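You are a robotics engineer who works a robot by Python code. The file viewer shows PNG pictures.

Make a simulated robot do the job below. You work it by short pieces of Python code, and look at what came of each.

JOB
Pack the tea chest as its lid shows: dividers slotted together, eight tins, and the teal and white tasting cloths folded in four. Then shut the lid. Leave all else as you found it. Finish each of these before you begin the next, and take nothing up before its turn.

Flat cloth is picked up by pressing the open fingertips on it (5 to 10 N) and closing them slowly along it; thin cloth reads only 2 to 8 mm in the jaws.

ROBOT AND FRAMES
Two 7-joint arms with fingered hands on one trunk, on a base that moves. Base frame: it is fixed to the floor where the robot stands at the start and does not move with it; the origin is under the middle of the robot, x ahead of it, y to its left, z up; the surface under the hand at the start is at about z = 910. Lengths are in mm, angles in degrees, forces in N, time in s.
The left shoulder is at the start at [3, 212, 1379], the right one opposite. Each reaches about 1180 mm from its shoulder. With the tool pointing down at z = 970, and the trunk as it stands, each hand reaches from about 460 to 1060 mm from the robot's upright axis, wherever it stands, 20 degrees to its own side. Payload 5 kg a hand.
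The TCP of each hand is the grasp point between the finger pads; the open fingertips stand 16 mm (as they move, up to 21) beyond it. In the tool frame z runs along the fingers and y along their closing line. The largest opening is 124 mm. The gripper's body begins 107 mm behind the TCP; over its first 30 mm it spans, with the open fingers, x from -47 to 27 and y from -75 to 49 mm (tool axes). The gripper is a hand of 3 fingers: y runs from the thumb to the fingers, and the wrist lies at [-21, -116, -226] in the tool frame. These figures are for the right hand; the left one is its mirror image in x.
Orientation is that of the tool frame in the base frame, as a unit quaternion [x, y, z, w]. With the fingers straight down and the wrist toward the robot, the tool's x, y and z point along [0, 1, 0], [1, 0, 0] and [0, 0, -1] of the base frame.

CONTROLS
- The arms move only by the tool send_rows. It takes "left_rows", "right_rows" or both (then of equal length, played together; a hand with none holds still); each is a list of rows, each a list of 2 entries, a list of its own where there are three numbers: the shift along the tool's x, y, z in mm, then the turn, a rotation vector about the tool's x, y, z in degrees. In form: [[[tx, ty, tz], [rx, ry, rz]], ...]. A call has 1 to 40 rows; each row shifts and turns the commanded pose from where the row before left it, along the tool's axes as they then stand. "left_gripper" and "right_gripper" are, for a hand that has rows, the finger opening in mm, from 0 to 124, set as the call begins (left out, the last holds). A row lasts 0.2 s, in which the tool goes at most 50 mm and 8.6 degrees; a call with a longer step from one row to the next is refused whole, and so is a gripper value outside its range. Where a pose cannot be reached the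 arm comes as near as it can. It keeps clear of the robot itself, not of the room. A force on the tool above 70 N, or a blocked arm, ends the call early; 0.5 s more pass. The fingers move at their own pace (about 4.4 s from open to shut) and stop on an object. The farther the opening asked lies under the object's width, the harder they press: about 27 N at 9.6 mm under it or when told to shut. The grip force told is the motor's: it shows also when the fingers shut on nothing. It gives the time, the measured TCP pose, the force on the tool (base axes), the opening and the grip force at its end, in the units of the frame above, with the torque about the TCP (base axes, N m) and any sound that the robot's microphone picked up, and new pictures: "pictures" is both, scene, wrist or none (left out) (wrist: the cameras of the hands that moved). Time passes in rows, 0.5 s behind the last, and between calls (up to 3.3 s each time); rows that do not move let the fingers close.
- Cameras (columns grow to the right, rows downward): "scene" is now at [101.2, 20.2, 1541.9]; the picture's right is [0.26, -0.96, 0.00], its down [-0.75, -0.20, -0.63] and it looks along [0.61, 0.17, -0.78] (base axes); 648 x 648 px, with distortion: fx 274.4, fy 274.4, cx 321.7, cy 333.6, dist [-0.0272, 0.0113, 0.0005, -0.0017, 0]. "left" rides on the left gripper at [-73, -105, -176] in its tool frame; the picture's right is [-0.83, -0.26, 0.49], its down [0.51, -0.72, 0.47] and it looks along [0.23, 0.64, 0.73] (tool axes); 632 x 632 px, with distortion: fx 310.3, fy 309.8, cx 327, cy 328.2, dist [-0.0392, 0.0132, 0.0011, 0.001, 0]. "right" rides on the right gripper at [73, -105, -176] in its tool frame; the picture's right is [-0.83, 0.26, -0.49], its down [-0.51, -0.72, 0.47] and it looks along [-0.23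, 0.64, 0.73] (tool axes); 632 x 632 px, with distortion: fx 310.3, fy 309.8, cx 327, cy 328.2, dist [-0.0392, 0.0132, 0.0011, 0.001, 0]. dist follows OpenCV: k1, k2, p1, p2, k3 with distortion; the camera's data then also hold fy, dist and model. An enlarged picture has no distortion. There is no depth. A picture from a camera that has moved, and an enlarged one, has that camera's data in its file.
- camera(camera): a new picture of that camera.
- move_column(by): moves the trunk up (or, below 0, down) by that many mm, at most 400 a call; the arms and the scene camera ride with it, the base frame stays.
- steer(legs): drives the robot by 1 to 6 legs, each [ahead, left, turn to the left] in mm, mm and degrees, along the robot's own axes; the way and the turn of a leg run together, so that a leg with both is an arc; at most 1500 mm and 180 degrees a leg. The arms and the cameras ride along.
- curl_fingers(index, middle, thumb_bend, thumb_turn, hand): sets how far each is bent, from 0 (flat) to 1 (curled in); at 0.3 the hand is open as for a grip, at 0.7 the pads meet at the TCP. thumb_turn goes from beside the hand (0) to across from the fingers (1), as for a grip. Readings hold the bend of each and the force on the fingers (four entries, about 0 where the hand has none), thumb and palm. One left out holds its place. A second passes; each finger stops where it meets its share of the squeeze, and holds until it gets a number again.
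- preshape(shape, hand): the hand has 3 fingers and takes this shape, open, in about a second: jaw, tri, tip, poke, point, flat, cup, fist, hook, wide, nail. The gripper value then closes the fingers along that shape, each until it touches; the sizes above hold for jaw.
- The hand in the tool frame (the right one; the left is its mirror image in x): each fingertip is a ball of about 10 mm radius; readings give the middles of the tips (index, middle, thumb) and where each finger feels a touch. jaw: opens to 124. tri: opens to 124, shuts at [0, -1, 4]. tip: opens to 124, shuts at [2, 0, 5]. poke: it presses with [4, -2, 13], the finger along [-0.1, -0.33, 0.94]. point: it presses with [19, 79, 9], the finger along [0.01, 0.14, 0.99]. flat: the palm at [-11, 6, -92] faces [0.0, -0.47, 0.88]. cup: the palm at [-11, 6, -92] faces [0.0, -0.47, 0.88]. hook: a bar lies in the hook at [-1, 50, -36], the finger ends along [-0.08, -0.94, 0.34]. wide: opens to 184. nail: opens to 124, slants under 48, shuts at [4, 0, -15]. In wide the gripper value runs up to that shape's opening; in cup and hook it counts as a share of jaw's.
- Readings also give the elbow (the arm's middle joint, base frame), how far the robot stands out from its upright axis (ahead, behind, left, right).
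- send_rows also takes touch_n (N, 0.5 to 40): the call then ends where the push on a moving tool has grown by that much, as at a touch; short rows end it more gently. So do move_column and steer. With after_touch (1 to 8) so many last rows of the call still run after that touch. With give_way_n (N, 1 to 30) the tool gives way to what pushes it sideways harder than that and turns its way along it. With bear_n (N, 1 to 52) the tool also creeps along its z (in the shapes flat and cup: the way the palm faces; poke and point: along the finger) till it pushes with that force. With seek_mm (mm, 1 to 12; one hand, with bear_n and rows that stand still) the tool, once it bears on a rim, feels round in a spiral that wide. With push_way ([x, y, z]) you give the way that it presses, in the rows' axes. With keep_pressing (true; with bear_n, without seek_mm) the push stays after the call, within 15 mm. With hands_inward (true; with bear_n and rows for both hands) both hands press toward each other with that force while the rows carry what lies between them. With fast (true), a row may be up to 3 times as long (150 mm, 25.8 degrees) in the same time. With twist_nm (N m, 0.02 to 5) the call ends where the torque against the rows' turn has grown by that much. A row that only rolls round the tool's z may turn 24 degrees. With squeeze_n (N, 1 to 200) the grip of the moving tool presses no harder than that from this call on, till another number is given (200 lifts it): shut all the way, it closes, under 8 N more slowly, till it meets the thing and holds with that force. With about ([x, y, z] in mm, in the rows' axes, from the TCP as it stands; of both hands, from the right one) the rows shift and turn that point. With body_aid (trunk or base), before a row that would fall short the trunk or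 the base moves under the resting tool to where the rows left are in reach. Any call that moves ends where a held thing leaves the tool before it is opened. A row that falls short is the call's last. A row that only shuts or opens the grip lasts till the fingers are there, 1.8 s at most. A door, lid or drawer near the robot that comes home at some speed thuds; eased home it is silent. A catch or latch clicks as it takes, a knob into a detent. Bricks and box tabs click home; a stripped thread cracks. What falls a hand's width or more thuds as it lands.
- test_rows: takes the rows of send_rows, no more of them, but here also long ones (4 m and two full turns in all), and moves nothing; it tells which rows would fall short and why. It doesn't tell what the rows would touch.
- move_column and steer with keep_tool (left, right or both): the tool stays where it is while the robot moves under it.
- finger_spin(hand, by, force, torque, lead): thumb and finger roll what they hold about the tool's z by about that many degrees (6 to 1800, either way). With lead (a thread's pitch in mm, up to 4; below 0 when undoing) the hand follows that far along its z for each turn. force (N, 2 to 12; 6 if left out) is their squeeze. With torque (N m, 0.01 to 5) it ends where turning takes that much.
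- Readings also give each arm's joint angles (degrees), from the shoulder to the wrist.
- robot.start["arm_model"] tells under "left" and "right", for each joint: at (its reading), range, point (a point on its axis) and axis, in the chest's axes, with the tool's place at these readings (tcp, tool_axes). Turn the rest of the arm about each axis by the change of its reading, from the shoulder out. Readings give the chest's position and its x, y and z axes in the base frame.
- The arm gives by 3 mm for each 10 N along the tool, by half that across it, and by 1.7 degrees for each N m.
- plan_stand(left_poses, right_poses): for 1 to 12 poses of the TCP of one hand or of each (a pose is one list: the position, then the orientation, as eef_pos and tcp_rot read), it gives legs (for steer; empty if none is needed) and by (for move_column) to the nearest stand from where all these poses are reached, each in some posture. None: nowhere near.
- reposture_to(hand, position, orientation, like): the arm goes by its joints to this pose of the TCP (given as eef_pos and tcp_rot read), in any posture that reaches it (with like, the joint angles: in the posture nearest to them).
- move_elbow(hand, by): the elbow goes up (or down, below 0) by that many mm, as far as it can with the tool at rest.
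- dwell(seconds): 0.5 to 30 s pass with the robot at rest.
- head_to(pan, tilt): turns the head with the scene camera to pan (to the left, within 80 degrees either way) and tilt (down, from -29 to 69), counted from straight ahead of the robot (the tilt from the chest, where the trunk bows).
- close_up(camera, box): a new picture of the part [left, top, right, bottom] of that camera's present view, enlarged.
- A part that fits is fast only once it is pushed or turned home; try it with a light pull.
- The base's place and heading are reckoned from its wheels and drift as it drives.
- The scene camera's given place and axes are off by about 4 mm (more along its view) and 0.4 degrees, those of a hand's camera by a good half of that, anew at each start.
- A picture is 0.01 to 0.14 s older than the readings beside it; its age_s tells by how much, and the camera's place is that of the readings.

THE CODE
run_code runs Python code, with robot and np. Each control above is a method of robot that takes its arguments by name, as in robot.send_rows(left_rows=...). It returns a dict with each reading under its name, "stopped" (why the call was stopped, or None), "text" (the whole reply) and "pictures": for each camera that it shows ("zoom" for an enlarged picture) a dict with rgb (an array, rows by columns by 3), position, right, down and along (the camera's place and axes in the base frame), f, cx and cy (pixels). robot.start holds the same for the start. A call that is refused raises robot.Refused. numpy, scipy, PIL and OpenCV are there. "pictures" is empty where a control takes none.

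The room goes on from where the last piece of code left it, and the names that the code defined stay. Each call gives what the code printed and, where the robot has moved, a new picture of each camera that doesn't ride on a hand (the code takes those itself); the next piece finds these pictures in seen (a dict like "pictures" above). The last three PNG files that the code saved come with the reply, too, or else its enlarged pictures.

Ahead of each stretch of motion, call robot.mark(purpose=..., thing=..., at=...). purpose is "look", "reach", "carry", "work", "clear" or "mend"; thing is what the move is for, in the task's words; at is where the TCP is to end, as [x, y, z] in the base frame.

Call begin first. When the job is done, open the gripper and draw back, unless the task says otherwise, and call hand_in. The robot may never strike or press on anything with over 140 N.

Request:
begin()

```text
The code runs in /workdir/runs/start0.
clock: 0.0
left_eef_pos: [339.8, 494.8, 1065.9]
left_tcp_rot: [0.711, 0.703, 0.002, -0.001]
left_force: [0.0, 0.0, 0.0]
left_torque: [0.0, 0.0, 0.0]
left_finger_gap: 123.6
left_finger_force: 0.1
left_shape: jaw
left_bend: [0.3, 0.3, 0.3, 0.97]
left_finger forces: [0.1, 0.0, 0.0, 0.1, 0.0, 0.1]
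left_fingertips: [[-8.9, 70.1, 4.1], [15.6, 71.1, 5.5], [-0.5, -72.1, 2.0]]
left_joint angles: [-12.6, 31.1, 47.2, 139.6, 54.5, -97.4, -1.4]
left_elbow: [-105.0, 481.0, 997.1]
right_eef_pos: [684.6, 111.7, 1084.2]
right_tcp_rot: [0.706, 0.708, 0.003, 0.002]
right_force: [0.0, 0.0, 0.0]
right_torque: [0.0, 0.0, 0.0]
right_finger_gap: 123.7
right_finger_force: 0.1
right_shape: jaw
right_bend: [0.3, 0.3, 0.3, 0.97]
right_finger forces: [0.1, 0.0, 0.0, 0.1, 0.0, 0.0]
right_fingertips: [[9.2, 70.3, 3.2], [-15.8, 71.6, 5.1], [-0.4, -71.8, 1.6]]
right_joint angles: [70.8, 16.2, -67.3, 100.6, 30.9, -95.6, 67.8]
right_elbow: [430.0, -314.0, 1186.0]
trunk travel left (down, up): [-563.0, 0.0]
robot x, y, heading: [-1.3, 2.2, 0.2]
stands out: [780.0, 260.0, 590.0, 390.0]
chest position: [-16.9, 0.0, 1381.2]
chest axes: [[0.9931, 0.0, -0.1172], [0.0, 1.0, 0.0], [0.1172, 0.0, 0.9931]]
head pan, tilt: [15.3, 50.9]
at 0 s; pictures: scene
```

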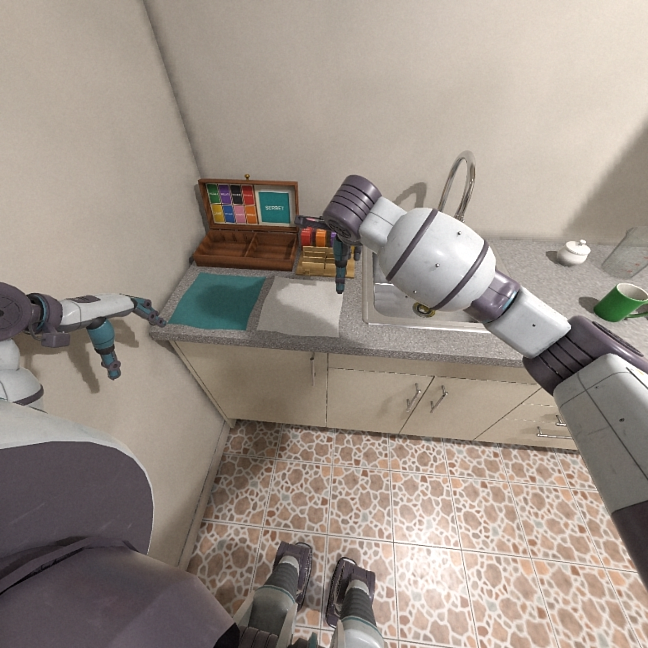

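```python
from PIL import Image
import cv2
print(robot.start.keys())
print(robot.start['arm_model'])
def save(p,name):
    Image.fromarray(p['rgb']).save(name)
r=robot.close_up(camera='scene',box=[160,160,380,380])
print(r['text'])
save(r['pictures']['zoom'],'a.png')
r=robot.close_up(camera='scene',box=[190,165,310,285])
save(r['pictures']['zoom'],'b.png')
r=robot.camera(camera='right')
print(r['text'])
save(r['pictures']['right'],'c.png')
```

```text
dict_keys(['stopped', 'text', 'clock', 'left_eef_pos', 'left_tcp_rot', 'left_force', 'left_torque', 'left_finger_gap', 'left_finger_force', 'left_shape', 'left_bend', 'left_finger forces', 'left_fingertips', 'left_joint angles', 'left_elbow', 'right_eef_pos', 'right_tcp_rot', 'right_force', 'right_torque', 'right_finger_gap', 'right_finger_force', 'right_shape', 'right_bend', 'right_finger forces', 'right_fingertips', 'right_joint angles', 'right_elbow', 'trunk travel left (down, up)', 'robot x, y, heading', 'stands out', 'chest position', 'chest axes', 'head pan, tilt', 'pictures', 'arm_model'])
{'left': {'at': [-12.65, 31.05, 47.19, 139.62, 54.48, -97.44, -1.37], 'range': [[-66.0, 170.0], [-23.0, 147.0], [-147.0, 147.0], [2.0, 144.0], [-164.0, 164.0], [-115.0, 115.0], [-172.0, 172.0]], 'point': [[20.0, 128.0, 0.0], [20.0, 211.7, 0.0], [-6.9, 285.8, -120.0], [-43.0, 481.1, -392.0], [61.6, 512.2, -295.2], [249.6, 516.5, -61.1], [287.6, 516.3, -100.8]], 'axis': [[0.0, -1.0, 0.0], [0.9757, 0.0, -0.2189], [0.1876, -0.5158, 0.8359], [0.639, -0.5822, -0.5026], [-0.6261, -0.0142, -0.7796], [0.0076, -0.9999, 0.012], [-0.692, 0.0034, 0.7219]], 'slides': [False, False, False, False, False, False, False], 'tcp': [391.0, 494.7, -271.5], 'tool_axes': [[0.0096, 0.9999, 0.0045], [0.9929, -0.0101, 0.1182], [0.1183, 0.0033, -0.993]]}, 'right':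 {'at': [70.77, 16.23, -67.26, 100.6, 30.95, -95.62, 67.81], 'range': [[-66.0, 170.0], [-23.0, 147.0], [-147.0, 147.0], [2.0, 144.0], [-164.0, 164.0], [-115.0, 115.0], [-172.0, 172.0]], 'point': [[20.0, -127.9, 0.0], [20.0, -211.7, 0.0], [150.1, -251.8, -45.4], [467.0, -313.6, -141.3], [529.4, -187.4, -103.4], [588.7, 89.4, -3.3], [627.0, 89.7, -42.7]], 'axis': [[0.0, -1.0, 0.0], [-0.3294, 0.0, -0.9442], [0.9066, -0.2794, -0.3163], [0.2018, -0.3712, 0.9064], [0.1975, 0.9218, 0.3336], [0.6664, -0.3758, 0.644], [0.6962, 0.0043, -0.7179]], 'slides': [False, False, False, False, False, False, False], 'tcp': [731.4, 111.8, -212.6], 'tool_axes': [[-0.0044, 1.0, 0.0017], [0.9923, 0.0042, 0.124], [0.124, 0.0023, -0.9923]]}}
2.91 times; it has an f, cx and cy of its own
taken
at 0 s; pictures: a.png, b.png, c.png
```

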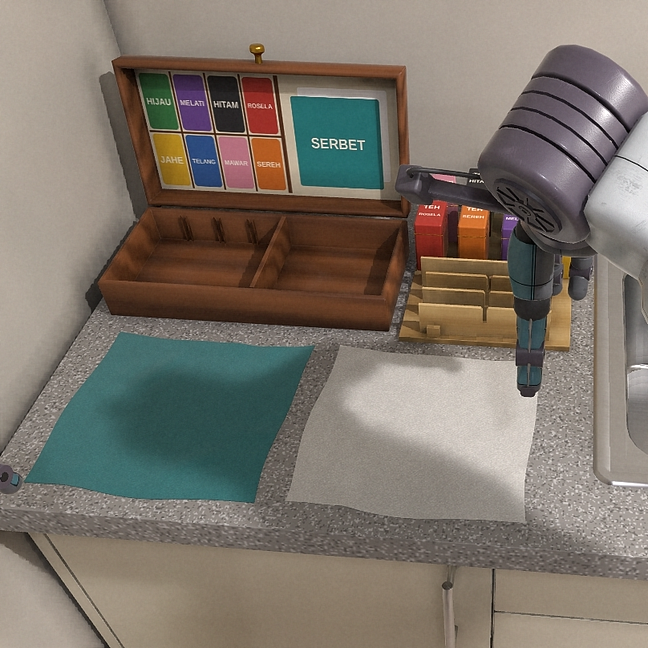

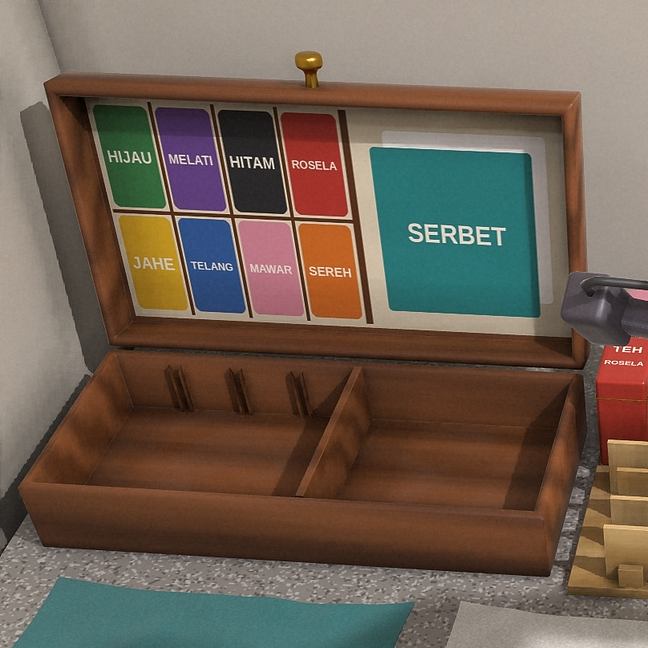

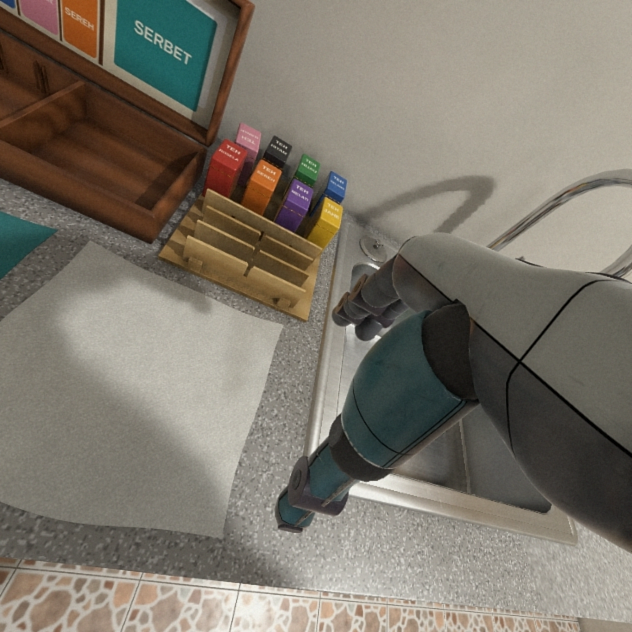

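```python
P={}
r=robot.camera(camera='right'); P['r0']=r['pictures']['right']
print({k:v for k,v in P['r0'].items() if k!='rgb'})
r=robot.close_up(camera='right',box=[150,115,360,325]); P['r0z']=r['pictures']['zoom']
print({k:v for k,v in P['r0z'].items() if k!='rgb'})
save(P['r0z'],'a.png')
r=robot.camera(camera='left'); P['l0']=r['pictures']['left']
save(P['l0'],'b.png')
r=robot.close_up(camera='scene',box=[280,205,380,305]); P['s0z']=r['pictures']['zoom']
save(P['s0z'],'c.png')
r=robot.camera(camera='scene'); P['s0']=r['pictures']['scene']
print({k:v for k,v in P['s0'].items() if k!='rgb'})
```

```text
{'position': array([ 578.5,  183.5, 1260.6]), 'right': array([ 0.2608, -0.8311,  0.4911]), 'down': array([-0.7176, -0.5072, -0.4772]), 'along': array([ 0.6458, -0.228 , -0.7286]), 'f': 310.3, 'cx': 327.0, 'cy': 328.2, 'fy': 309.8, 'dist': array([-0.0392,  0.0132,  0.0011,  0.001 ,  0.    ]), 'model': 'radial', 'age_s': 0.049}
{'position': array([ 578.5,  183.5, 1260.6]), 'right': array([ 0.2608, -0.8311,  0.4911]), 'down': array([-0.7176, -0.5072, -0.4772]), 'along': array([ 0.6458, -0.228 , -0.7286]), 'f': 905.9, 'cx': 532.9, 'cy': 641.2, 'age_s': 0.049}
{'position': array([ 101.2,   20.2, 1541.9]), 'right': array([ 0.2634, -0.9647,  0.    ]), 'down': array([-0.7487, -0.2044, -0.6306]), 'along': array([ 0.6083,  0.1661, -0.7761]), 'f': 274.4, 'cx': 321.7, 'cy': 333.6, 'fy': 274.4, 'dist': array([-0.0272,  0.0113,  0.0005, -0.0017,  0.    ]), 'model': 'radial', 'age_s': 0.042}
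at 0 s; pictures: a.png, b.png, c.png
```

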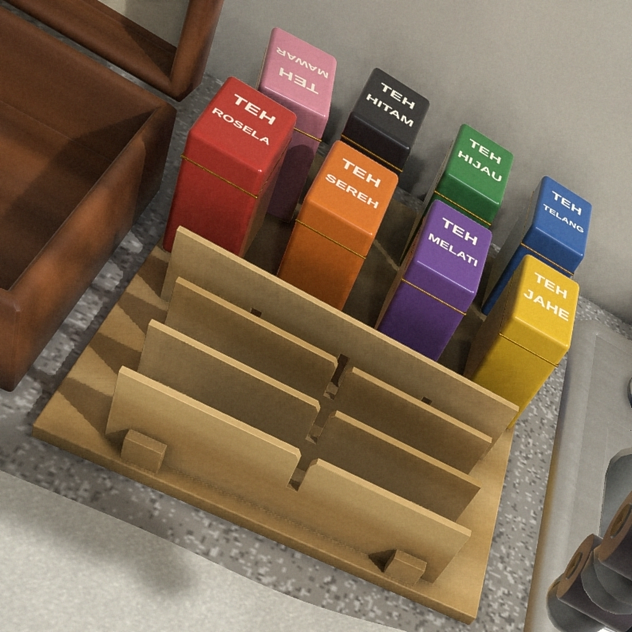

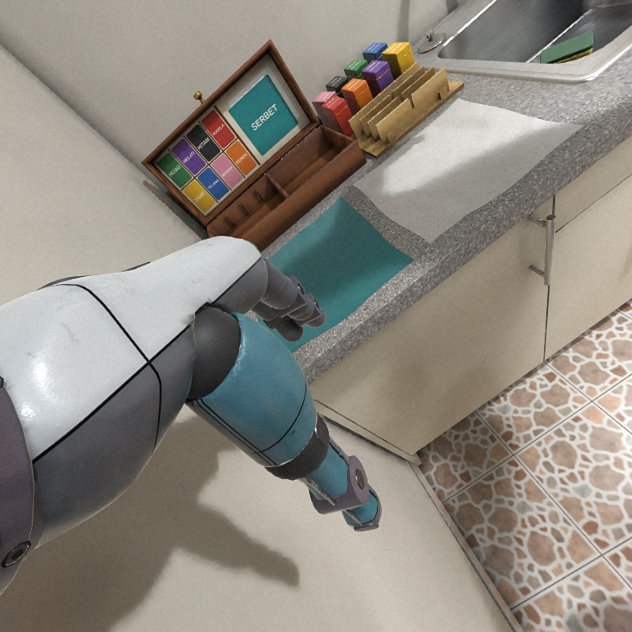

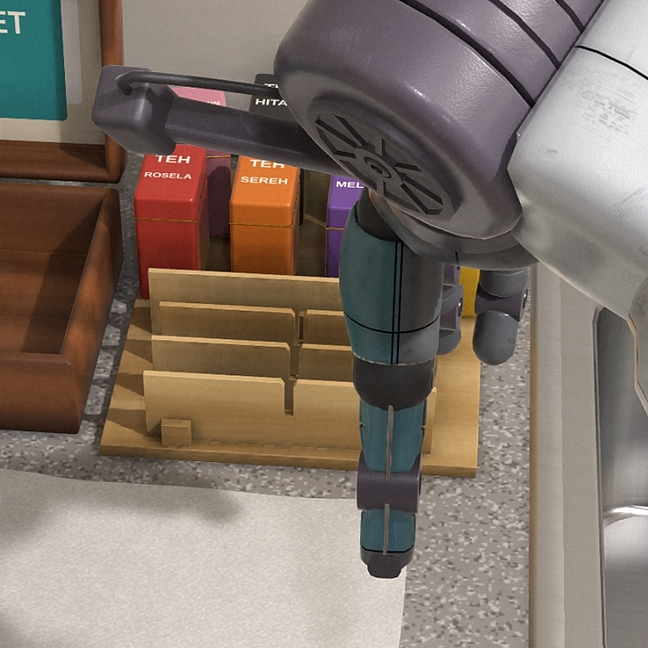

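```python
from scipy.spatial.transform import Rotation as Rot
from scipy.optimize import least_squares
np.set_printoptions(precision=1,suppress=True,linewidth=160)
def KD(p):
    K=np.array([[p['f'],0,p['cx']],[0,p.get('fy',p['f']),p['cy']],[0,0,1.]])
    D=np.array(p.get('dist',np.zeros(5)),float)
    return K,D
def RC(p):
    M=np.array([p['right'],p['down'],p['along']],float)
    u,s,vt=np.linalg.svd(M); return u@vt
def ray(p,uv):
    K,D=KD(p)
    n=cv2.undistortPoints(np.array([[uv]],float),K,D)[0,0]
    d=RC(p).T@np.array([n[0],n[1],1.]); return np.array(p['position'],float),d/np.linalg.norm(d)
def onz(p,uv,z):
    o,d=ray(p,uv); return o+d*(z-o[2])/d[2]
def onax(p,uv,ax,v):
    o,d=ray(p,uv); return o+d*(v-o[ax])/d[ax]
def proj(p,X):
    X=np.atleast_2d(np.array(X,float)); K,D=KD(p)
    c=(X-np.array(p['position']))@RC(p).T
    return cv2.projectPoints(c,np.zeros(3),np.zeros(3),K,D)[0][:,0]
def tri(*obs):
    A=np.zeros((3,3));b=np.zeros(3);rs=[]
    for p,uv in obs:
        o,d=ray(p,uv);M=np.eye(3)-np.outer(d,d);A+=M;b+=M@o;rs.append((o,M))
    X=np.linalg.solve(A,b)
    return X,np.array([np.linalg.norm(M@(X-o)) for o,M in rs])
def zoom(cam,box,name=None,fn=None):
    p=robot.close_up(camera=cam,box=box)['pictures']['zoom']
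    if name:P[name]=p
    if fn:save(p,fn)
    return p
zoom('left',[300,30,470,200],'l0z','a.png')
zoom('left',[130,30,380,280],'l0z2','b.png')
zoom('right',[0,0,260,260],'r0z2','c.png')
P['s0z1']=zoom('scene',[160,160,380,380]);P['s0z2']=zoom('scene',[190,165,310,285])
```

```text
at 0 s; pictures: a.png, b.png, c.png
```

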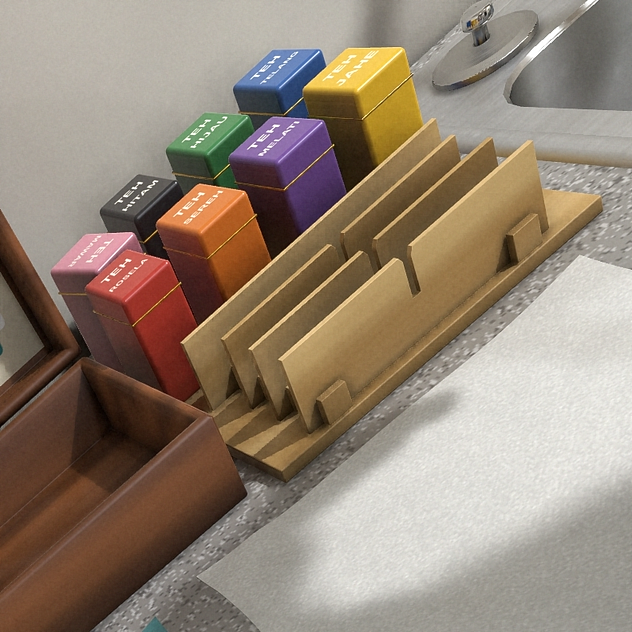

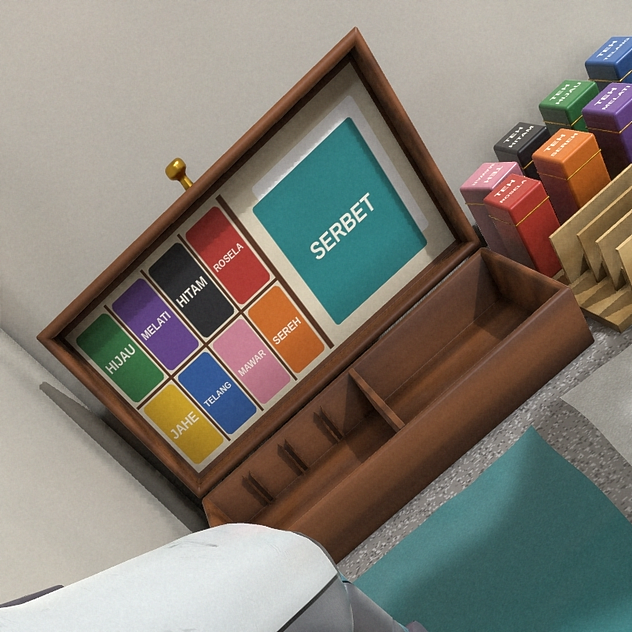

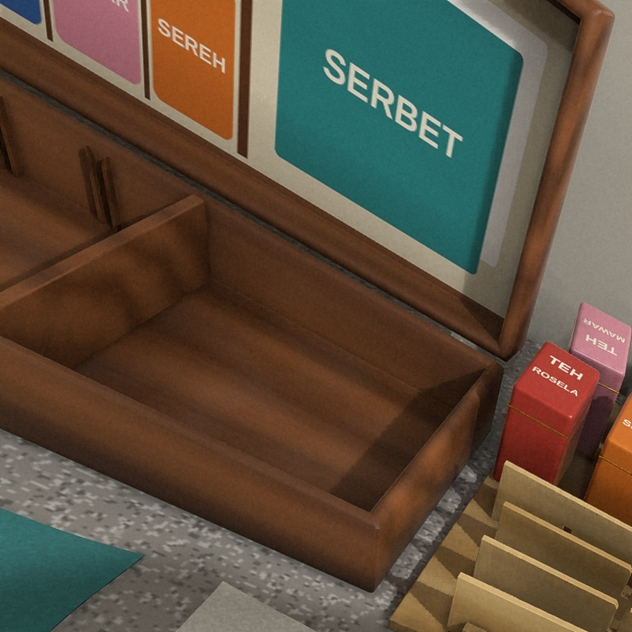

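```python
def T(n,*o):
    X,e=tri(*[(P[a],b) for a,b in o]); print(n,X,e); return X
T('rack FL bottom',('r0z',(32,435)),('l0z',(286,481)),('s0z',(100,455)))
T('rack FR bottom',('r0z',(474,623)),('l0z',(601,211)),('s0z',(476,476)))
T('d1 TL',('r0z',(120,370)),('l0z',(281,360)),('s0z',(143,373)))
T('d1 TR',('r0z',(470,534)),('l0z',(532,141)))
T('d2 TL',('r0z',(150,323)),('l0z',(251,349)),('s0z',(151,338)))
T('d2 TR',('r0z',(480,487)),('l0z',(494,138)))
T('d3 TL',('r0z',(177,279)),('l0z',(223,340)),('s0z',(159,304)))
T('d3 TR',('r0z',(492,441)),('l0z',(456,137)))
T('L TL',('r0z',(178,229)),('l0z',(182,342)),('s0z',(148,270)))
T('L TR',('r0z',(517,408)),('l0z',(436,119)))
T('chest FR bottom',('r0z2',(374,592)),('l0z',(246,495)),('s0z2',(551,575)))
T('chest FR top',('r0z2',(377,527)),('l0z',(212,419)),('s0z2',(544,516)))
T('chest BR top',('r0z2',(503,366)),('l0z',(85,357)),('s0z2',(584,374)))
T('lid TR',('r0z2',(604,13)),('l0z2',(357,29)),('s0z2',(579,93)))
T('lid TL',('l0z2',(38,339)),('s0z2',(46,82)))
T('knob',('l0z2',(175,167)),('s0z2',(308,59)))
T('chest BL top',('l0z2',(203,501)),('s0z2',(108,351)))
T('part back top',('l0z2',(354,370)),('s0z2',(357,368)),('r0z2',(197,198)))
T('part front top',('l0z2',(401,428)),('s0z2',(300,495)))
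T('teal BR',('r0z2',(142,555)),('l0z2',(531,427)),('s0z1',(314,347)))
T('white BL',('r0z2',(222,584)),('l0z',(196,576)),('s0z1',(339,346)))
T('white BR',('r0',(283,324)),('l0z',(582,255)))
T('white FR',('r0',(222,539)),('l0',(577,124)),('s0z1',(525,521)))
T('white FL',('l0',(431,243)),('s0z1',(287,499)))
T('teal FR',('l0',(413,259)),('s0z1',(254,503)))
for n,uv in [('teal BL',(118,332)),('teal FL',(25,482)),('counter edge',(300,548)),('counter left front',(0,510)),('wall left',(90,310))]:
    print(n,onz(P['s0z1'],uv,910))
for n,uv,z in [('chest FL bot',(43,545),910),('chest FL top',(19,486),965)]:
    print(n,onz(P['s0z2'],uv,z))
```

```text
rack FL bottom [825.7 312.4 919.2] [6.4 6.  2.9]
rack FR bottom [866.6 107.6 914.2] [6.7 7.8 3.6]
d1 TL [838.4 288.9 968.1] [6.4 6.6 2.4]
d1 TR [874.1 131.8 960.7] [7.3 7.3]
d2 TL [868.3 293.8 969. ] [6.7 6.7 2.5]
d2 TR [902.6 137.3 962.1] [7.9 7.9]
d3 TL [899.1 299.1 969.3] [7.2 7.1 2.4]
d3 TR [936.3 141.9 961.4] [8.4 8.4]
L TL [926.  314.1 971.1] [6.8 6.8 2.3]
L TR [965.5 138.3 964.4] [8.9 8.9]
chest FR bottom [843.1 331.  917.5] [6.  6.  1.9]
chest FR top [840.5 331.  965.6] [6.1 7.  1.5]
chest BR top [1002.   357.2  970.9] [7.7 7.3 1.4]
lid TR [1036.8  360.6 1141.3] [5.2 9.6 4.6]
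lid TL [ 966.4  699.8 1140.8] [4.5 4.5]
knob [1011.3  532.5 1154.4] [4.7 4.7]
chest BL top [922.9 689.6 978.4] [3. 3.]
part back top [962.4 512.5 974. ] [7.9 3.9 7.7]
part front top [811.3 489.7 970.5] [1.8 1.8]
teal BR [790.5 408.9 918.6] [6.3 5.  3.6]
white BL [797.9 378.5 920.3] [5.5 4.8 3.7]
white BR [845.1 132.4 911.1] [7.8 7.8]
white FR [594.8 102.5 915.1] [1.2 0.2 1.1]
white FL [552.5 341.9 919.6] [1.9 1.9]
teal FR [541.6 373.2 920. ] [0.6 0.6]
teal BL [758.2 662.2 910. ]
teal FL [510.9 623.3 910. ]
counter edge [507. 310. 910.]
counter left front [471.1 624.9 910. ]
wall left [788.4 720.8 910. ]
chest FL bot [788.1 689.9 910. ]
chest FL top [780.4 681.3 965. ]
at 0 s; pictures: none, as the robot has not moved
```

```python
zoom('scene',[130,380,410,648],'s0z3','a.png')
zoom('scene',[130,130,290,350],'s0z4','b.png')
zoom('scene',[340,150,648,458],'s0z5','c.png')
```

```text
at 0 s; pictures: a.png, b.png, c.png
```

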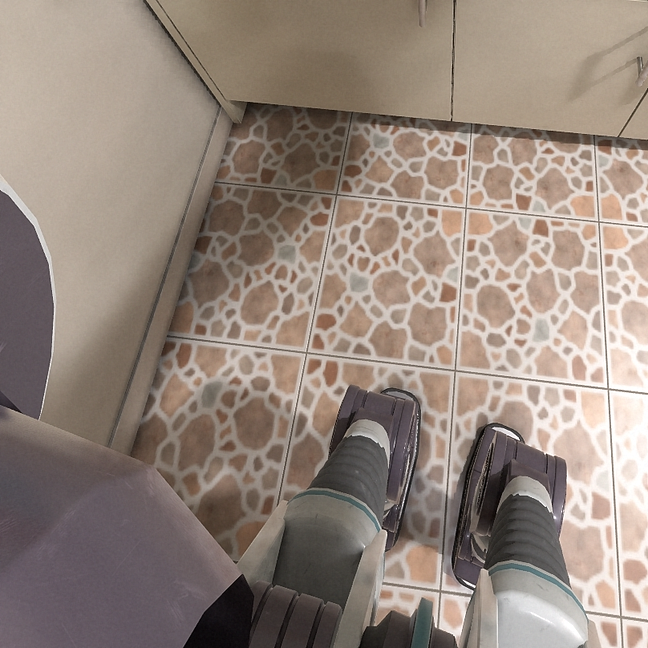

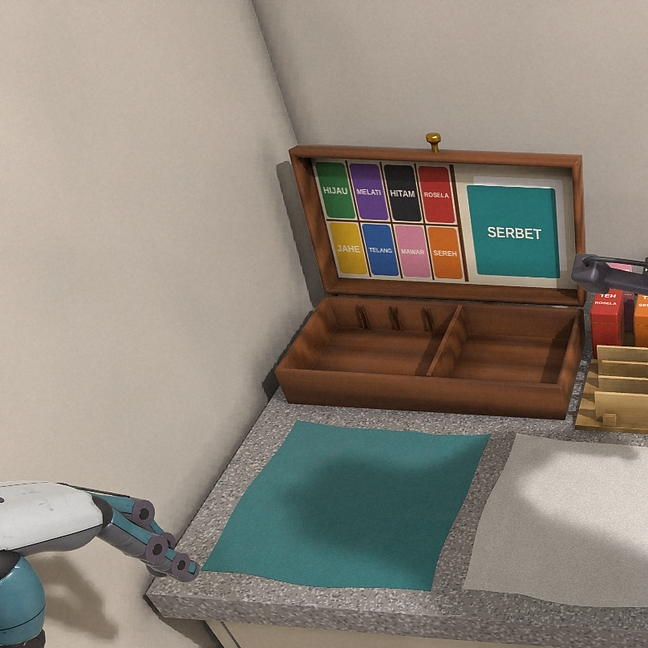

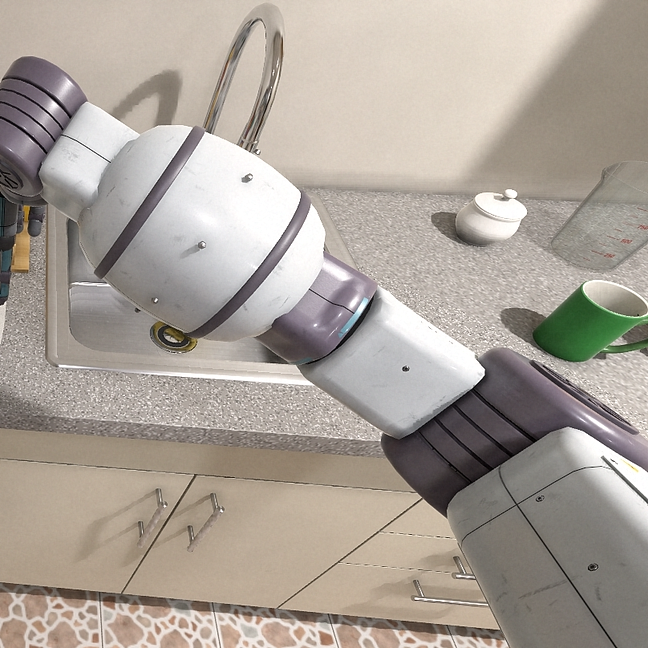

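```python
a=onz(P['s0z3'],(232,125),0);b=onz(P['s0z3'],(131,452),0);print('baseboard floor',a,b,np.degrees(np.arctan2(*(a-b)[1::-1])))
a=onz(P['s0z3'],(166,336),0);b=onz(P['s0z3'],(648,394),0);print('tile',a,b,np.degrees(np.arctan2(*(a-b)[1::-1]))-90)
a=onz(P['s0z4'],(146,594),910);b=onz(P['s0z4'],(276,394),910);print('counter left',a,b,np.degrees(np.arctan2(*(b-a)[1::-1])))
c=onz(P['s0z5'],(370,440),910);d=onz(P['s0z5'],(0,414),910);print('counter front',a,d,c,np.degrees(np.arctan2(*(a-c)[1::-1]))-90)
a=onz(P['s0z5'],(310,188),910);b=onz(P['s0z5'],(580,201),910);print('back',a,b)
print('feet',onz(P['s0z3'],(400,389),20),onz(P['s0z3'],(500,424),20))
print('cab bottom',onz(P['s0z3'],(450,120),100), 'handle',)
T('handle top',('l0',(551,217)),('s0z1',(450,570)))
T('faucet top',('r0',(600,174)),('s0',(466,154)))
```

```text
baseboard floor [502.7 667.6   0. ] [-101.7  563.6    0. ] 9.771754058428385
tile [ 74.6 595.6   0. ] [ 238.2 -358.2    0. ] 9.73639858223136
counter left [467.4 659.1 910. ] [799.9 714.7 910. ] 9.492745807643413
counter front [467.4 659.1 910. ] [562.7  91.9 910. ] [ 651.1 -395.9  910. ] 9.879560880671946
back [1279.9 -386.3  910. ] [1370.6 -894.1  910. ]
feet [118.3 108.2  20. ] [118.1 -88.5  20. ]
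cab bottom [620.8 142.1 100. ] handle
handle top [554.6 173.4 840.6] [10.1 10.1]
faucet top [1176.5 -162.9 1238.1] [3.6 3.6]
at 0 s; pictures: none, as the robot has not moved
```

```python
OBS={
'rackFL':[('r0z',(32,435)),('l0z',(286,481)),('s0z',(100,455))],
'rackFR':[('r0z',(474,623)),('l0z',(601,211)),('s0z',(476,476))],
'd1L':[('r0z',(120,370)),('l0z',(281,360)),('s0z',(143,373))],
'd1R':[('r0z',(470,534)),('l0z',(532,141))],
'd2L':[('r0z',(150,323)),('l0z',(251,349)),('s0z',(151,338))],
'd2R':[('r0z',(480,487)),('l0z',(494,138))],
'd3L':[('r0z',(177,279)),('l0z',(223,340)),('s0z',(159,304))],
'd3R':[('r0z',(492,441)),('l0z',(456,137))],
'LL':[('r0z',(178,229)),('l0z',(182,342)),('s0z',(148,270))],
'LR':[('r0z',(517,408)),('l0z',(436,119))],
'cFRb':[('r0z2',(374,592)),('l0z',(246,495)),('s0z2',(551,575))],
'cFRt':[('r0z2',(377,527)),('l0z',(212,419)),('s0z2',(544,516))],
'cBRt':[('r0z2',(503,366)),('l0z',(85,357)),('s0z2',(584,374))],
'lidTR':[('r0z2',(609,13)),('l0z2',(357,29)),('s0z2',(579,93))],
'lidTL':[('l0z2',(38,339)),('s0z2',(46,82))],
'knob':[('l0z2',(175,167)),('s0z2',(308,59))],
'cBLt':[('l0z2',(203,501)),('s0z2',(108,351))],
'pB':[('l0z2',(354,370)),('s0z2',(357,368)),('r0z2',(197,198))],
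'pF':[('l0z2',(401,428)),('s0z2',(300,495))],
'tBR':[('r0z2',(142,555)),('l0z2',(531,427)),('s0z1',(314,347))],
'wBL':[('r0z2',(222,584)),('l0z',(196,576)),('s0z1',(339,346))],
'wBR':[('r0',(283,324)),('l0z',(582,255))],
'wFR':[('r0',(222,539)),('l0',(577,124)),('s0z1',(525,521))],
'wFL':[('l0',(431,243)),('s0z1',(287,499))],
'tFR':[('l0',(413,259)),('s0z1',(254,503))],
}
def corr(p,c):
    q=dict(p);Rm=Rot.from_rotvec(np.radians(c[3:6])).as_matrix()
    q['position']=np.array(p['position'])+c[:3]
    for k in('right','down','along'):q[k]=Rm@np.array(p[k])
    return q
names=list(OBS);X0=np.array([tri(*[(P[a],b) for a,b in OBS[n]])[0] for n in names])
ci={'r':0,'l':1,'s':2};sig=np.array([[3.5]*3+[.35]*3,[3.5]*3+[.35]*3,[4]*3+[.4]*3])
flat=['rackFL','rackFR','cFRb','tBR','wBL','wBR','wFR','wFL','tFR']
def res(x):
    C=x[:18].reshape(3,6);X=x[19:].reshape(-1,3);r=list((C/sig).ravel());r.append((x[18]-910)/3)
    for i,n in enumerate(names):
        for a,b in OBS[n]:
            r+=list((proj(corr(P[a],C[ci[a[0]]]),X[i])[0]-b)/1.5)
        if n in flat:r.append((X[i,2]-x[18])/1.5)
    return np.array(r)
s=least_squares(res,np.r_[np.zeros(18),910,X0.ravel()],loss='soft_l1')
C0=s.x[:18].reshape(3,6);print(np.array2string(C0,precision=2),s.x[18],np.sqrt(np.mean(s.fun**2)))
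TH=np.radians(9.75);RU=np.array([[np.cos(TH),np.sin(TH),0],[-np.sin(TH),np.cos(TH),0],[0,0,1]])
G={}
for n,X in zip(names,s.x[19:].reshape(-1,3)):G[n]=X;print(n,X,RU@X)
PC={k:corr(v,C0[ci[k[0]]]) for k,v in P.items()}
zoom('right',[195,115,285,205],'r0z3','a.png')
zoom('right',[270,145,360,235],'r0z4','b.png')
zoom('scene',[190,215,260,285],'s0z6','c.png')
```

```text
[[ 2.32 -0.72 -5.92  0.19  0.24 -0.34]
 [-2.22  1.82  0.57 -0.43 -0.21  0.87]
 [-0.08 -1.24 -0.83  0.13 -0.12 -0.2 ]] 913.4302214595693 0.6377111565700126
rackFL [833.5 314.6 914. ] [874.8 168.9 914. ]
rackFR [870.4 108.8 912.9] [876.3 -40.2 912.9]
d1L [846.9 291.  963. ] [884.  143.4 963. ]
d1R [871.6 136.7 963.6] [882.2 -12.9 963.6]
d2L [878.4 296.3 963. ] [915.9 143.2 963. ]
d2R [901.4 141.8 963.8] [912.4 -12.9 963.8]
d3L [911.1 302.  962.4] [949.1 143.3 962.4]
d3R [936.9 146.1 961.8] [948.1 -14.7 961.8]
LL [939.8 317.5 963.3] [980.  153.7 963.3]
LR [967.5 142.2 963.9] [977.6 -23.7 963.9]
cFRb [850.8 333.7 912.4] [895.  184.8 912.4]
cFRt [849.5 334.2 959.5] [893.8 185.5 959.5]
cBRt [1021.8  363.   960.7] [1068.6  184.7  960.7]
lidTR [1069.6  368.9 1132.8] [1116.6  182.5 1132.8]
lidTL [1000.9  724.4 1132.4] [1109.2  544.5 1132.4]
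knob [1041.7  547.4 1149. ] [1119.4  363.1 1149. ]
cBLt [959.6 715.1 960.8] [1066.8  542.3  960.8]
pB [984.9 524.6 962.1] [1059.5  350.3  962.1]
pF [832.8 500.2 959.3] [905.5 351.9 959.3]
tBR [799.  412.6 913. ] [857.4 271.3 913. ]
wBL [806.7 381.4 914. ] [859.7 239.3 914. ]
wBR [843.4 135.6 913.9] [854.2  -9.2 913.9]
wFR [596.3 102.9 914.3] [605.1   0.4 914.3]
wFL [560.9 344.4 913.5] [611.1 244.4 913.5]
tFR [549.2 376.  913.4] [604.9 277.6 913.4]
at 0 s; pictures: a.png, b.png, c.png
```

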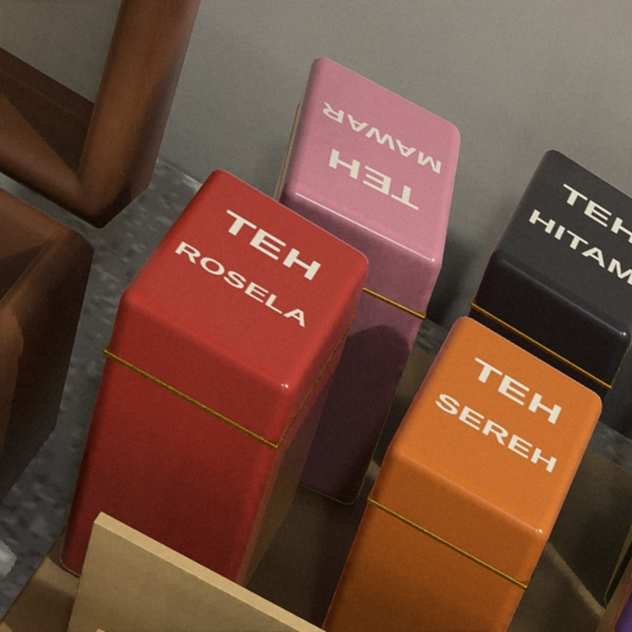

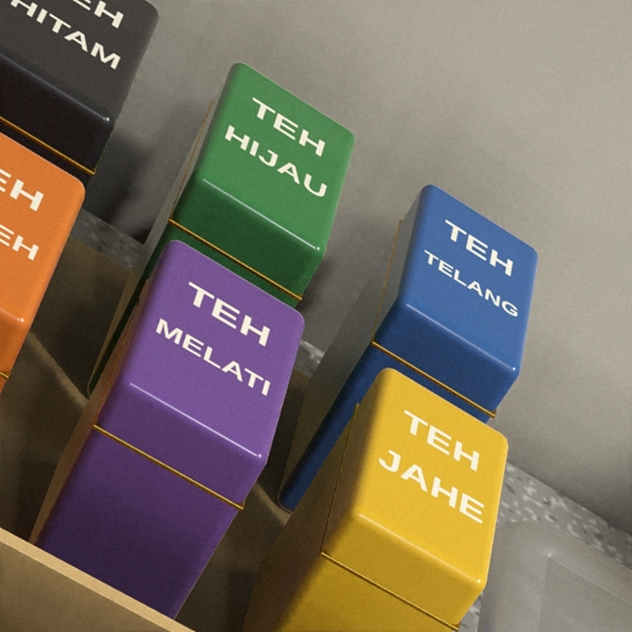

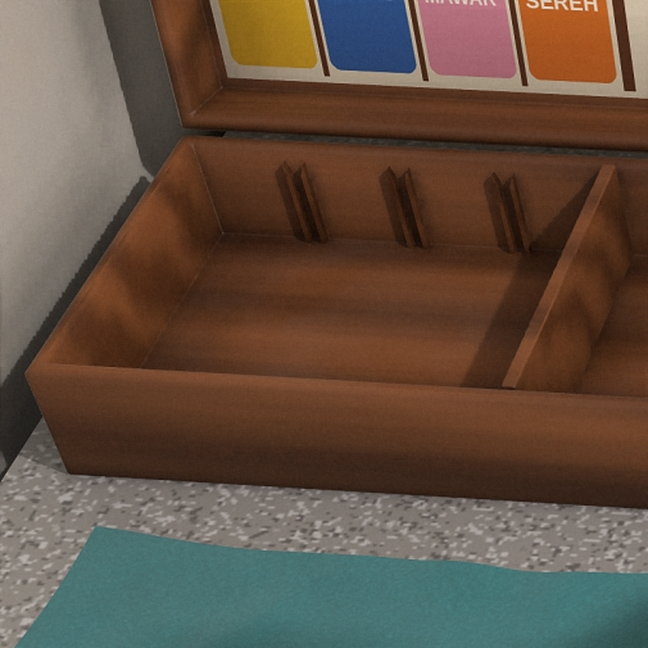

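```python
PC={k:corr(v,C0[ci[k[0]]]) for k,v in P.items()}
def TC(n,*o):
    X,e=tri(*[(PC[a],b) for a,b in o]); print(n,RU@X,e); return X
TC('red band FL',('r0z3',(105,351)),('l0z',(133,326)),('s0z',(137,217)))
TC('red band FR',('r0z3',(277,446)),('l0z',(181,284)),('s0z',(196,220)))
TC('red top FL',('r0z3',(120,303)),('l0z',(122,302)))
TC('red top FR',('r0z3',(288,391)),('l0z',(169,261)))
TC('red top BL',('r0z3',(217,168)),('l0z',(84,289)))
TC('pink top BL',('r0z3',(320,55)),('l0z',(50,268)))
TC('yel band FL',('r0z4',(323,553)),('l0z',(361,119)))
TC('yel top BL',('r0z4',(383,366)),('l0z',(302,88)))
TC('blue top BL',('r0z4',(426,183)),('l0z',(232,86)))
zt=985
for n,k,pts in [('red','r0z3',[(120,303),(288,391),(371,255),(217,168)]),('pink','r0z3',[(283,190),(440,268),(462,126),(320,55)]),
   ('orange','r0z3',[(383,450),(543,537),(604,393),(463,315)]),('green','r0z4',[(190,175),(323,254),(356,133),(236,61)]),
   ('purple','r0z4',[(118,383),(266,463),(306,312),(170,238)]),('blue','r0z4',[(391,303),(521,374),(539,249),(426,183)]),('yellow','r0z4',[(345,511),(485,589),(509,436),(383,366)])]:
    print(n,[RU@onz(PC[k],q,zt) for q in pts])
print('red bottom',RU@onz(PC['r0z3'],(61,568),913),'pink bot FR',RU@onz(PC['r0z3'],(356,508),913),RU@onz(PC['r0z3'],(356,508),916))
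PU={k:dict(v,position=RU@v['position'],right=RU@v['right'],down=RU@v['down'],along=RU@v['along']) for k,v in PC.items()}
for q in [(284,163),(303,165),(390,169),(408,170),(495,174),(513,175),(311,241),(327,242),(411,247),(427,248),(513,252),(529,253),(221,234),(192,143),(602,166),(615,167)]:
    print(q,onax(PU['s0z6'],q,0,1057))
```

```text
red band FL [1013.6  165.2  975.6] [0.8 0.3 0.9]
red band FR [1013.1  129.9  975.7] [0.3 0.2 0.4]
red top FL [1010.8  165.3  989.6] [1.3 1.3]
red top FR [1011.4  131.2  989.6] [0.4 0.4]
red top BL [1072.   165.   989.1] [0.4 0.4]
pink top BL [1134.5  161.   991.5] [0.7 0.7]
yel band FL [1010.6   -1.4  977. ] [0.9 0.9]
yel top BL [1065.3   -1.2  992. ] [0.8 0.8]
blue top BL [1155.2   -2.3  991.4] [1.1 1.1]
red [array([1015.8,  165.8,  985. ]), array([1017.8,  131.7,  985. ]), array([1080.1,  131.3,  985. ]), array([1078.5,  166. ,  985. ])]
pink [array([1084.7,  153. ,  985. ]), array([1090.6,  117.8,  985. ]), array([1153.5,  128.6,  985. ]), array([1146. ,  162.5,  985. ])]
orange [array([1016.1,  110.8,  985. ]), array([1017.1,   75. ,  985. ]), array([1080.3,   74.6,  985. ]), array([1078.2,  109. ,  985. ])]
green [array([1106.1,   53.4,  985. ]), array([1106.7,   17.4,  985. ]), array([1169.,   17.,  985.]), array([1167.2,   52. ,  985. ])]
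purple [array([1015.7,   53.2,  985. ]), array([1016.8,   17.8,  985. ]), array([1079.5,   17.8,  985. ]), array([1076.9,   52.9,  985. ])]
blue [array([1103.5,   -2.2,  985. ]), array([1106.8,  -39.8,  985. ]), array([1168.9,  -39.8,  985. ]), array([1166.3,   -4.6,  985. ])]
yellow [array([1015.6,   -2.2,  985. ]), array([1015.8,  -38.6,  985. ]), array([1078.1,  -39. ,  985. ]), array([1076.3,   -3.7,  985. ])]
red bottom [1022.9  166.5  913. ] pink bot FR [1097.7  117.9  913. ] [1093.4  117.5  916. ]
(284, 163) [1057.   493.7  957.5]
(303, 165) [1057.   485.4  957. ]
(390, 169) [1057.   446.8  957.2]
(408, 170) [1057.   438.9  957.1]
(495, 174) [1057.   400.6  957.3]
(513, 175) [1057.   392.7  957.2]
(311, 241) [1057.   492.5  920. ]
(327, 242) [1057.   485.2  919.9]
(411, 247) [1057.   447.2  919.5]
(427, 248) [1057.   439.9  919.5]
(513, 252) [1057.   401.   919.7]
(529, 253) [1057.   393.8  919.6]
(221, 234) [1057.   533.2  921.1]
(192, 143) [1057.   532.2  964.8]
(602, 166) [1057.   352.5  963.6]
(615, 167) [1057.   346.8  963.4]
at 0 s; pictures: none, as the robot has not moved
```

```python
AM=robot.start['arm_model']
S=dict(robot.start)
def upd(r):
    global S
    S.update({k:v for k,v in r.items() if k!='pictures'}); return r
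def pose(h):
    return np.array(S[h+'_eef_pos'],float),Rot.from_quat(S[h+'_tcp_rot']).as_matrix()
def fk(h,q):
    m=AM[h];Rm=np.eye(3);t=np.zeros(3);pts=[]
    for i in range(7):
        a=np.array(m['axis'][i]);a=a/np.linalg.norm(a);p=np.array(m['point'][i])
        pts.append(Rm@p+t)
        Ri=Rot.from_rotvec(a*np.radians(q[i]-m['at'][i])).as_matrix()
        t=Rm@(p-Ri@p)+t;Rm=Rm@Ri
    return Rm@np.array(m['tcp'])+t,Rm@np.array(m['tool_axes']).T,np.array(pts)
def Rz(a):return Rot.from_euler('z',a,degrees=True).as_matrix()
def Rx(a):return Rot.from_euler('x',a,degrees=True).as_matrix()
def Ry(a):return Rot.from_euler('y',a,degrees=True).as_matrix()
R0=np.array([[0,1,0],[1,0,0],[0,0,-1.]]).T
def rv(Rm):return np.degrees(Rot.from_matrix(Rm).as_rotvec())
for h in('left','right'):
    p,Rm,pts=fk(h,S[h+'_joint angles']);Cc=np.array(S['chest axes']).T
    print(Cc@p+S['chest position'],S[h+'_eef_pos'],Cc@pts[3]+S['chest position'],S[h+'_elbow'],rv(pose(h)[1].T@Cc@Rm))
    print([ (e,round(np.linalg.norm(fk(h,[0,0,0,e,0,0,0])[2][5]-fk(h,[0,0,0,e,0,0,0])[2][1]))) for e in(2,20,40,60,90,120,135,144)])
def path(p0,Ra,wps,vmax=40,wmax=7.0,blend=25,n=None,ease=True):
    """poses along rounded polyline through wps [(p,R)], eased at both ends"""
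    ps=[np.array(p0,float)]+[np.array(w[0],float) for w in wps];Rs=[Ra]+[w[1] for w in wps]
    L=[max(np.linalg.norm(ps[i+1]-ps[i])/vmax,np.linalg.norm(rv(Rs[i].T@Rs[i+1]))/wmax,1e-6) for i in range(len(wps))]
    cum=np.r_[0,np.cumsum(L)]
    def at(s):
        s=min(max(s,0),cum[-1]);i=min(np.searchsorted(cum,s,side='right')-1,len(L)-1);f=(s-cum[i])/L[i]
        return ps[i]+f*(ps[i+1]-ps[i]),Rs[i]@Rot.from_rotvec(np.radians(f*rv(Rs[i].T@Rs[i+1]))).as_matrix()
    tot=cum[-1]
    N=n or int(np.ceil(tot+(2 if ease else 0)))
    w=np.array([min(1,(i+.6)/2.2,(N-i-.4)/2.2) for i in range(N)]) if ease else np.ones(N)
    ss=np.cumsum(w)/w.sum()*tot;out=[]
    for s in ss:
        b=min(blend/vmax,s,tot-s)
        q=[at(s+d*b) for d in(-1,-.5,0,.5,1)]
        out.append((np.mean([a[0] for a in q],0),Rot.from_matrix([a[1] for a in q]).mean().as_matrix()))
    return out
def torows(p,Rm,poses):
    rows=[]
    for q,Rq in poses:
        rows.append([list(map(float,Rm.T@(q-p))),list(map(float,rv(Rm.T@Rq)))]);p,Rm=q,Rq
    return rows
# counter frame <-> base frame
CF={'R':RU.copy(),'t':np.zeros(3)}
def B(p):return CF['R'].T@(np.array(p,float)-CF['t'])
def BR(Rm):return CF['R'].T@Rm
def U(p):return CF['R']@np.array(p,float)+CF['t']
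def UR(Rm):return CF['R']@Rm
def upose(h):
    p,Rm=pose(h);return U(p),UR(Rm)
rr=torows(*pose('right'),path(*pose('right'),[(B([860,90,1075]),BR(R0))]))
lr=torows(*pose('left'),path(*pose('left'),[([440,250,1040],R0)]))
print(len(rr),len(lr))
print(robot.test_rows(right_rows=rr)['text']);print(robot.test_rows(left_rows=lr)['text'])
def q(p,Rm):return list(B(p))+list(Rot.from_matrix(BR(Rm)).as_quat())
lean=Rx(20)@R0
print(lean[:,2])
print(robot.plan_stand(right_poses=[q([884,95,955],R0),q([951,489,955],Rz(90)@R0),q([1022,512,985],lean),q([1130,-20,980],lean)])['text'])
```

```text
[ 340.1  495.  1066.3] [339.8, 494.8, 1065.9] [-105.1  481.4  997.1] [-105.0, 481.0, 997.1] [-0.1 -0.  -0. ]
[(2, 921), (20, 919), (40, 889), (60, 833), (90, 702), (120, 523), (135, 420), (144, 354)]
[ 684.6  112.2 1084.6] [684.6, 111.7, 1084.2] [ 430.5 -313.3 1186.3] [430.0, -314.0, 1186.0] [-0.1  0.  -0.1]
[(2, 921), (20, 918), (40, 889), (60, 833), (90, 702), (120, 523), (135, 420), (144, 354)]
7 9
every row is in reach
right fingertips at the last pose, as now bent (base frame): [[901.0, 256.0, 1071.0], [906.0, 231.0, 1070.0], [761.0, 222.0, 1073.0]]
left hand would fall short: row 4, 5, 6, 7, 8 (row 4: joint 4 at its end (1 is at the shoulder); short by 29.0 mm and 0.0 degrees; the last pose is in reach with the trunk moved by -400.0 mm; with body_aid the robot looks for a place from which the rows are in reach)
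left fingertips at the last pose, as now bent (base frame): [[511.0, 241.0, 1036.0], [511.0, 266.0, 1035.0], [368.0, 250.0, 1038.0]]
[ 0.   0.3 -0.9]
legs: [[300.0, 225.0, 0.0]]
by: -100.0
at 0 s; pictures: scene
```

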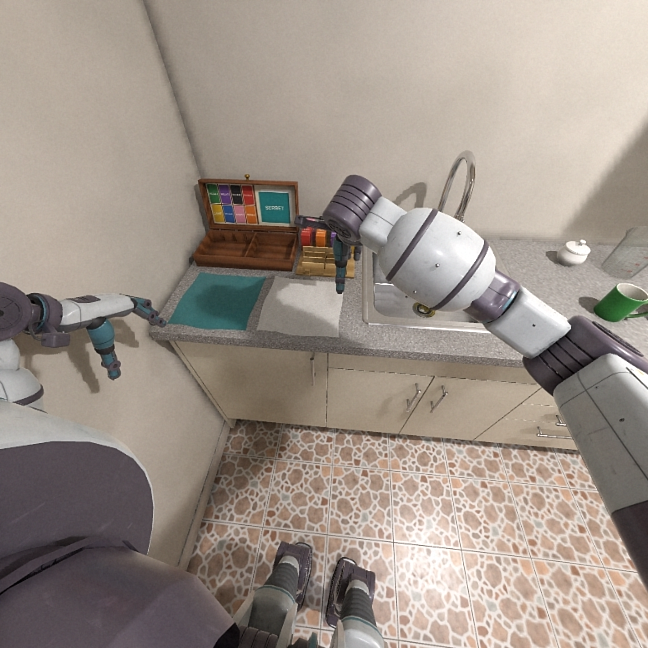

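```python
def ik(h,p,Rm,q0,elb=None,w=0.02):
    lo,hi=np.array(AM[h]['range']).T
    def f(qq):
        a,b,pts=fk(h,qq);r=[(a-p),rv(b.T@Rm)*4]
        r.append((qq-q0)*0.002 if elb is None else (pts[3]-elb)*w)
        return np.concatenate(r)
    s=least_squares(f,np.clip(q0,lo+.1,hi-.1),bounds=(lo,hi));a,b,pts=fk(h,s.x)
    return s.x,np.linalg.norm(a-p),np.linalg.norm(rv(b.T@Rm)),pts
Cc0=np.array(S['chest axes']).T;Cp0=np.array(S['chest position'])
def trial(h,stand,p,Rm,name):
    Rs=Rz(stand[2]);C=Rs@Cc0;c=Rs@Cp0+[stand[0],stand[1],0]
    pc=C.T@(np.array(p,float)-c);Rc=C.T@Rm;out=[]
    sg=1 if h=='left' else -1
    q0=np.array(S['left_joint angles'])*(1 if h=='left' else np.array([1,1,-1,1,-1,1,-1]))
    for e in([150,sg*300,-600],[150,sg*700,-400]):
        qq,ep,er,pts=ik(h,pc,Rc,q0,np.array(e),0.004)
        out.append('%s e%.0f/%.0f elb%s'%(np.round(qq).astype(int),ep,er,np.round(C@pts[3]+c).astype(int)))
    print(name,'wr',np.round(C@pts[5]+c).astype(int),' | '.join(out))
st=(280,-150,10)
LD=Rx(-20)@R0   # leans left at the rack -> toward the robot at the chest
LT=Rx(20)@R0    # leans right
for n,p,Rm in [('d1 pick',[884,65,955],LD),('d3 pick',[948,65,955],LD),('place1',[981,489,955],Rz(90)@LD),('place3',[981,397,955],Rz(90)@LD),
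  ('long',[981,444,955],R0),('tinfar',[1130,-20,985],LT),('tinBL',[1022,512,985],LT),('tinFL',[940,512,985],LT),('red',[1041,148,985],Rz(90)@LD),('redpl',[1022,374,985],Rz(90)@LD),
  ('white near',[630,220,920],R0),('teal near',[630,495,920],LT),('teal far',[835,495,920],LT),('knob',[1119,363,1160],R0)]:
    trial('left',st,p,Rm,n)
for n,p,Rm in [('white near',[630,25,920],R0),('teal near',[630,295,920],LT),('teal far',[835,295,920],LT),('cloth place',[981,268,950],LT),('pink',[1110,140,985],R0)]:
    trial('right',st,p,Rm,n)
```

```text
d1 pick wr [ 768  162 1160] [ 22   8  -4 112  27 -88  10] e0/0 elb[390 146 929] | [ 36  41 -39 112  43 -65  43] e0/0 elb[ 399  388 1065]
d3 pick wr [ 832  162 1160] [ 28   7  -6 102  27 -85  10] e0/0 elb[442 147 950] | [ 43  37 -42 102  46 -63  39] e0/0 elb[ 450  369 1074]
place1 wr [ 884  373 1160] [ 39  13   8  82 -20 -84  71] e0/0 elb[ 498  220 1004] | [ 45  41 -32  82  12 -86 102] e0/0 elb[ 445  401 1107]
place3 wr [ 884  281 1160] [ 36  10   2  88 -23 -90  76] e0/0 elb[488 186 984] | [ 46  39 -37  88  10 -94 108] e0/0 elb[ 457  384 1096]
long wr [ 865  465 1181] [ 42  18  14  77  23 -82 -27] e0/0 elb[ 504  259 1027] | [ 45  44 -25  77  52 -64  -3] e0/0 elb[ 429  420 1120]
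tinfar wr [1014  -77 1204] [ 51  -9 -23  69 -15 -80   6] e0/0 elb[ 609   35 1065] | [ 64   8 -56  69  13 -81  29] e0/0 elb[ 648  165 1140]
tinBL wr [ 906  455 1204] [ 47  17  11  71   8 -73 -34] e0/0 elb[ 536  262 1055] | [ 52  42 -29  71  34 -63  -7] e0/0 elb[ 470  410 1140]
tinFL wr [ 824  455 1204] [ 38  17  16  86  10 -80 -36] e0/0 elb[ 481  254 1009] | [ 39  46 -19  86  34 -67  -5] e0/0 elb[ 392  429 1110]
red wr [ 944   32 1190] [  42   -1  -17   86  -30 -103   91] e0/0 elb[ 546   96 1006] | [  57   21  -52   86    7 -109  121] e0/0 elb[ 579  268 1103]
redpl wr [ 925  258 1190] [ 41   9  -1  84 -24 -92  78] e0/0 elb[ 527  182 1010] | [ 52  35 -40  84  11 -95 108] e0/0 elb[ 502  367 1114]
white near wr [ 514  241 1146] [ -5   2  21 138  22 -93 -20] e0/0 elb[181  78 904] | [-14  55  -3 138  30 -66  32] e0/0 elb[ 116  432 1107]
teal near wr [ 514  438 1139] [ 10   6  43 120  21 -88 -53] e0/0 elb[283 139 907] | [-18  45  24 120  35 -64  -9] e0/0 elb[  81  382 1064]
teal far wr [ 719  438 1139] [ 24  14  24  99  12 -79 -39] e0/0 elb[390 212 947] | [ 18  49  -8  99  32 -64  -2] e0/0 elb[ 281  430 1076]
knob wr [1003  384 1386] [ 66  15   1  62  19 -87 -16] e0/0 elb[ 635  253 1176] | [ 73  34 -38  62  51 -75   2] e0/0 elb[ 584  371 1243]
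white near wr [ 514    4 1145] [  14    5  -57  128  -27 -110   55] e0/0 elb[ 404 -353  907] | [  24   10  -65  128  -17 -115   67] e0/0 elb[ 486 -382  930]
teal near wr [ 514  198 1125] [ 22 -13 -64 101 -23 -92  77] e0/0 elb[ 432 -197  941] | [ 37  -8 -76 101  -9 -96  93] e0/0 elb[ 545 -219  979]
teal far wr [ 719  198 1125] [ 33 -15 -47  84 -14 -79  66] e0/0 elb[ 516 -170  984] | [ 50  -5 -67  84   4 -81  87] e0/0 elb[ 635 -229 1041]
cloth place wr [ 865  171 1155] [ 44 -16 -35  71  -7 -72  57] e0/0 elb[ 589 -155 1038] | [ 59  -3 -62  71  14 -71  79] e0/0 elb[ 689 -232 1100]
pink wr [ 994  119 1210] [ 57 -15 -25  57 -13 -79  39] e0/0 elb[ 662 -156 1110] | [ 68  -2 -57  57  16 -78  58] e0/0 elb[ 733 -236 1167]
at 0 s; pictures: none, as the robot has not moved
```

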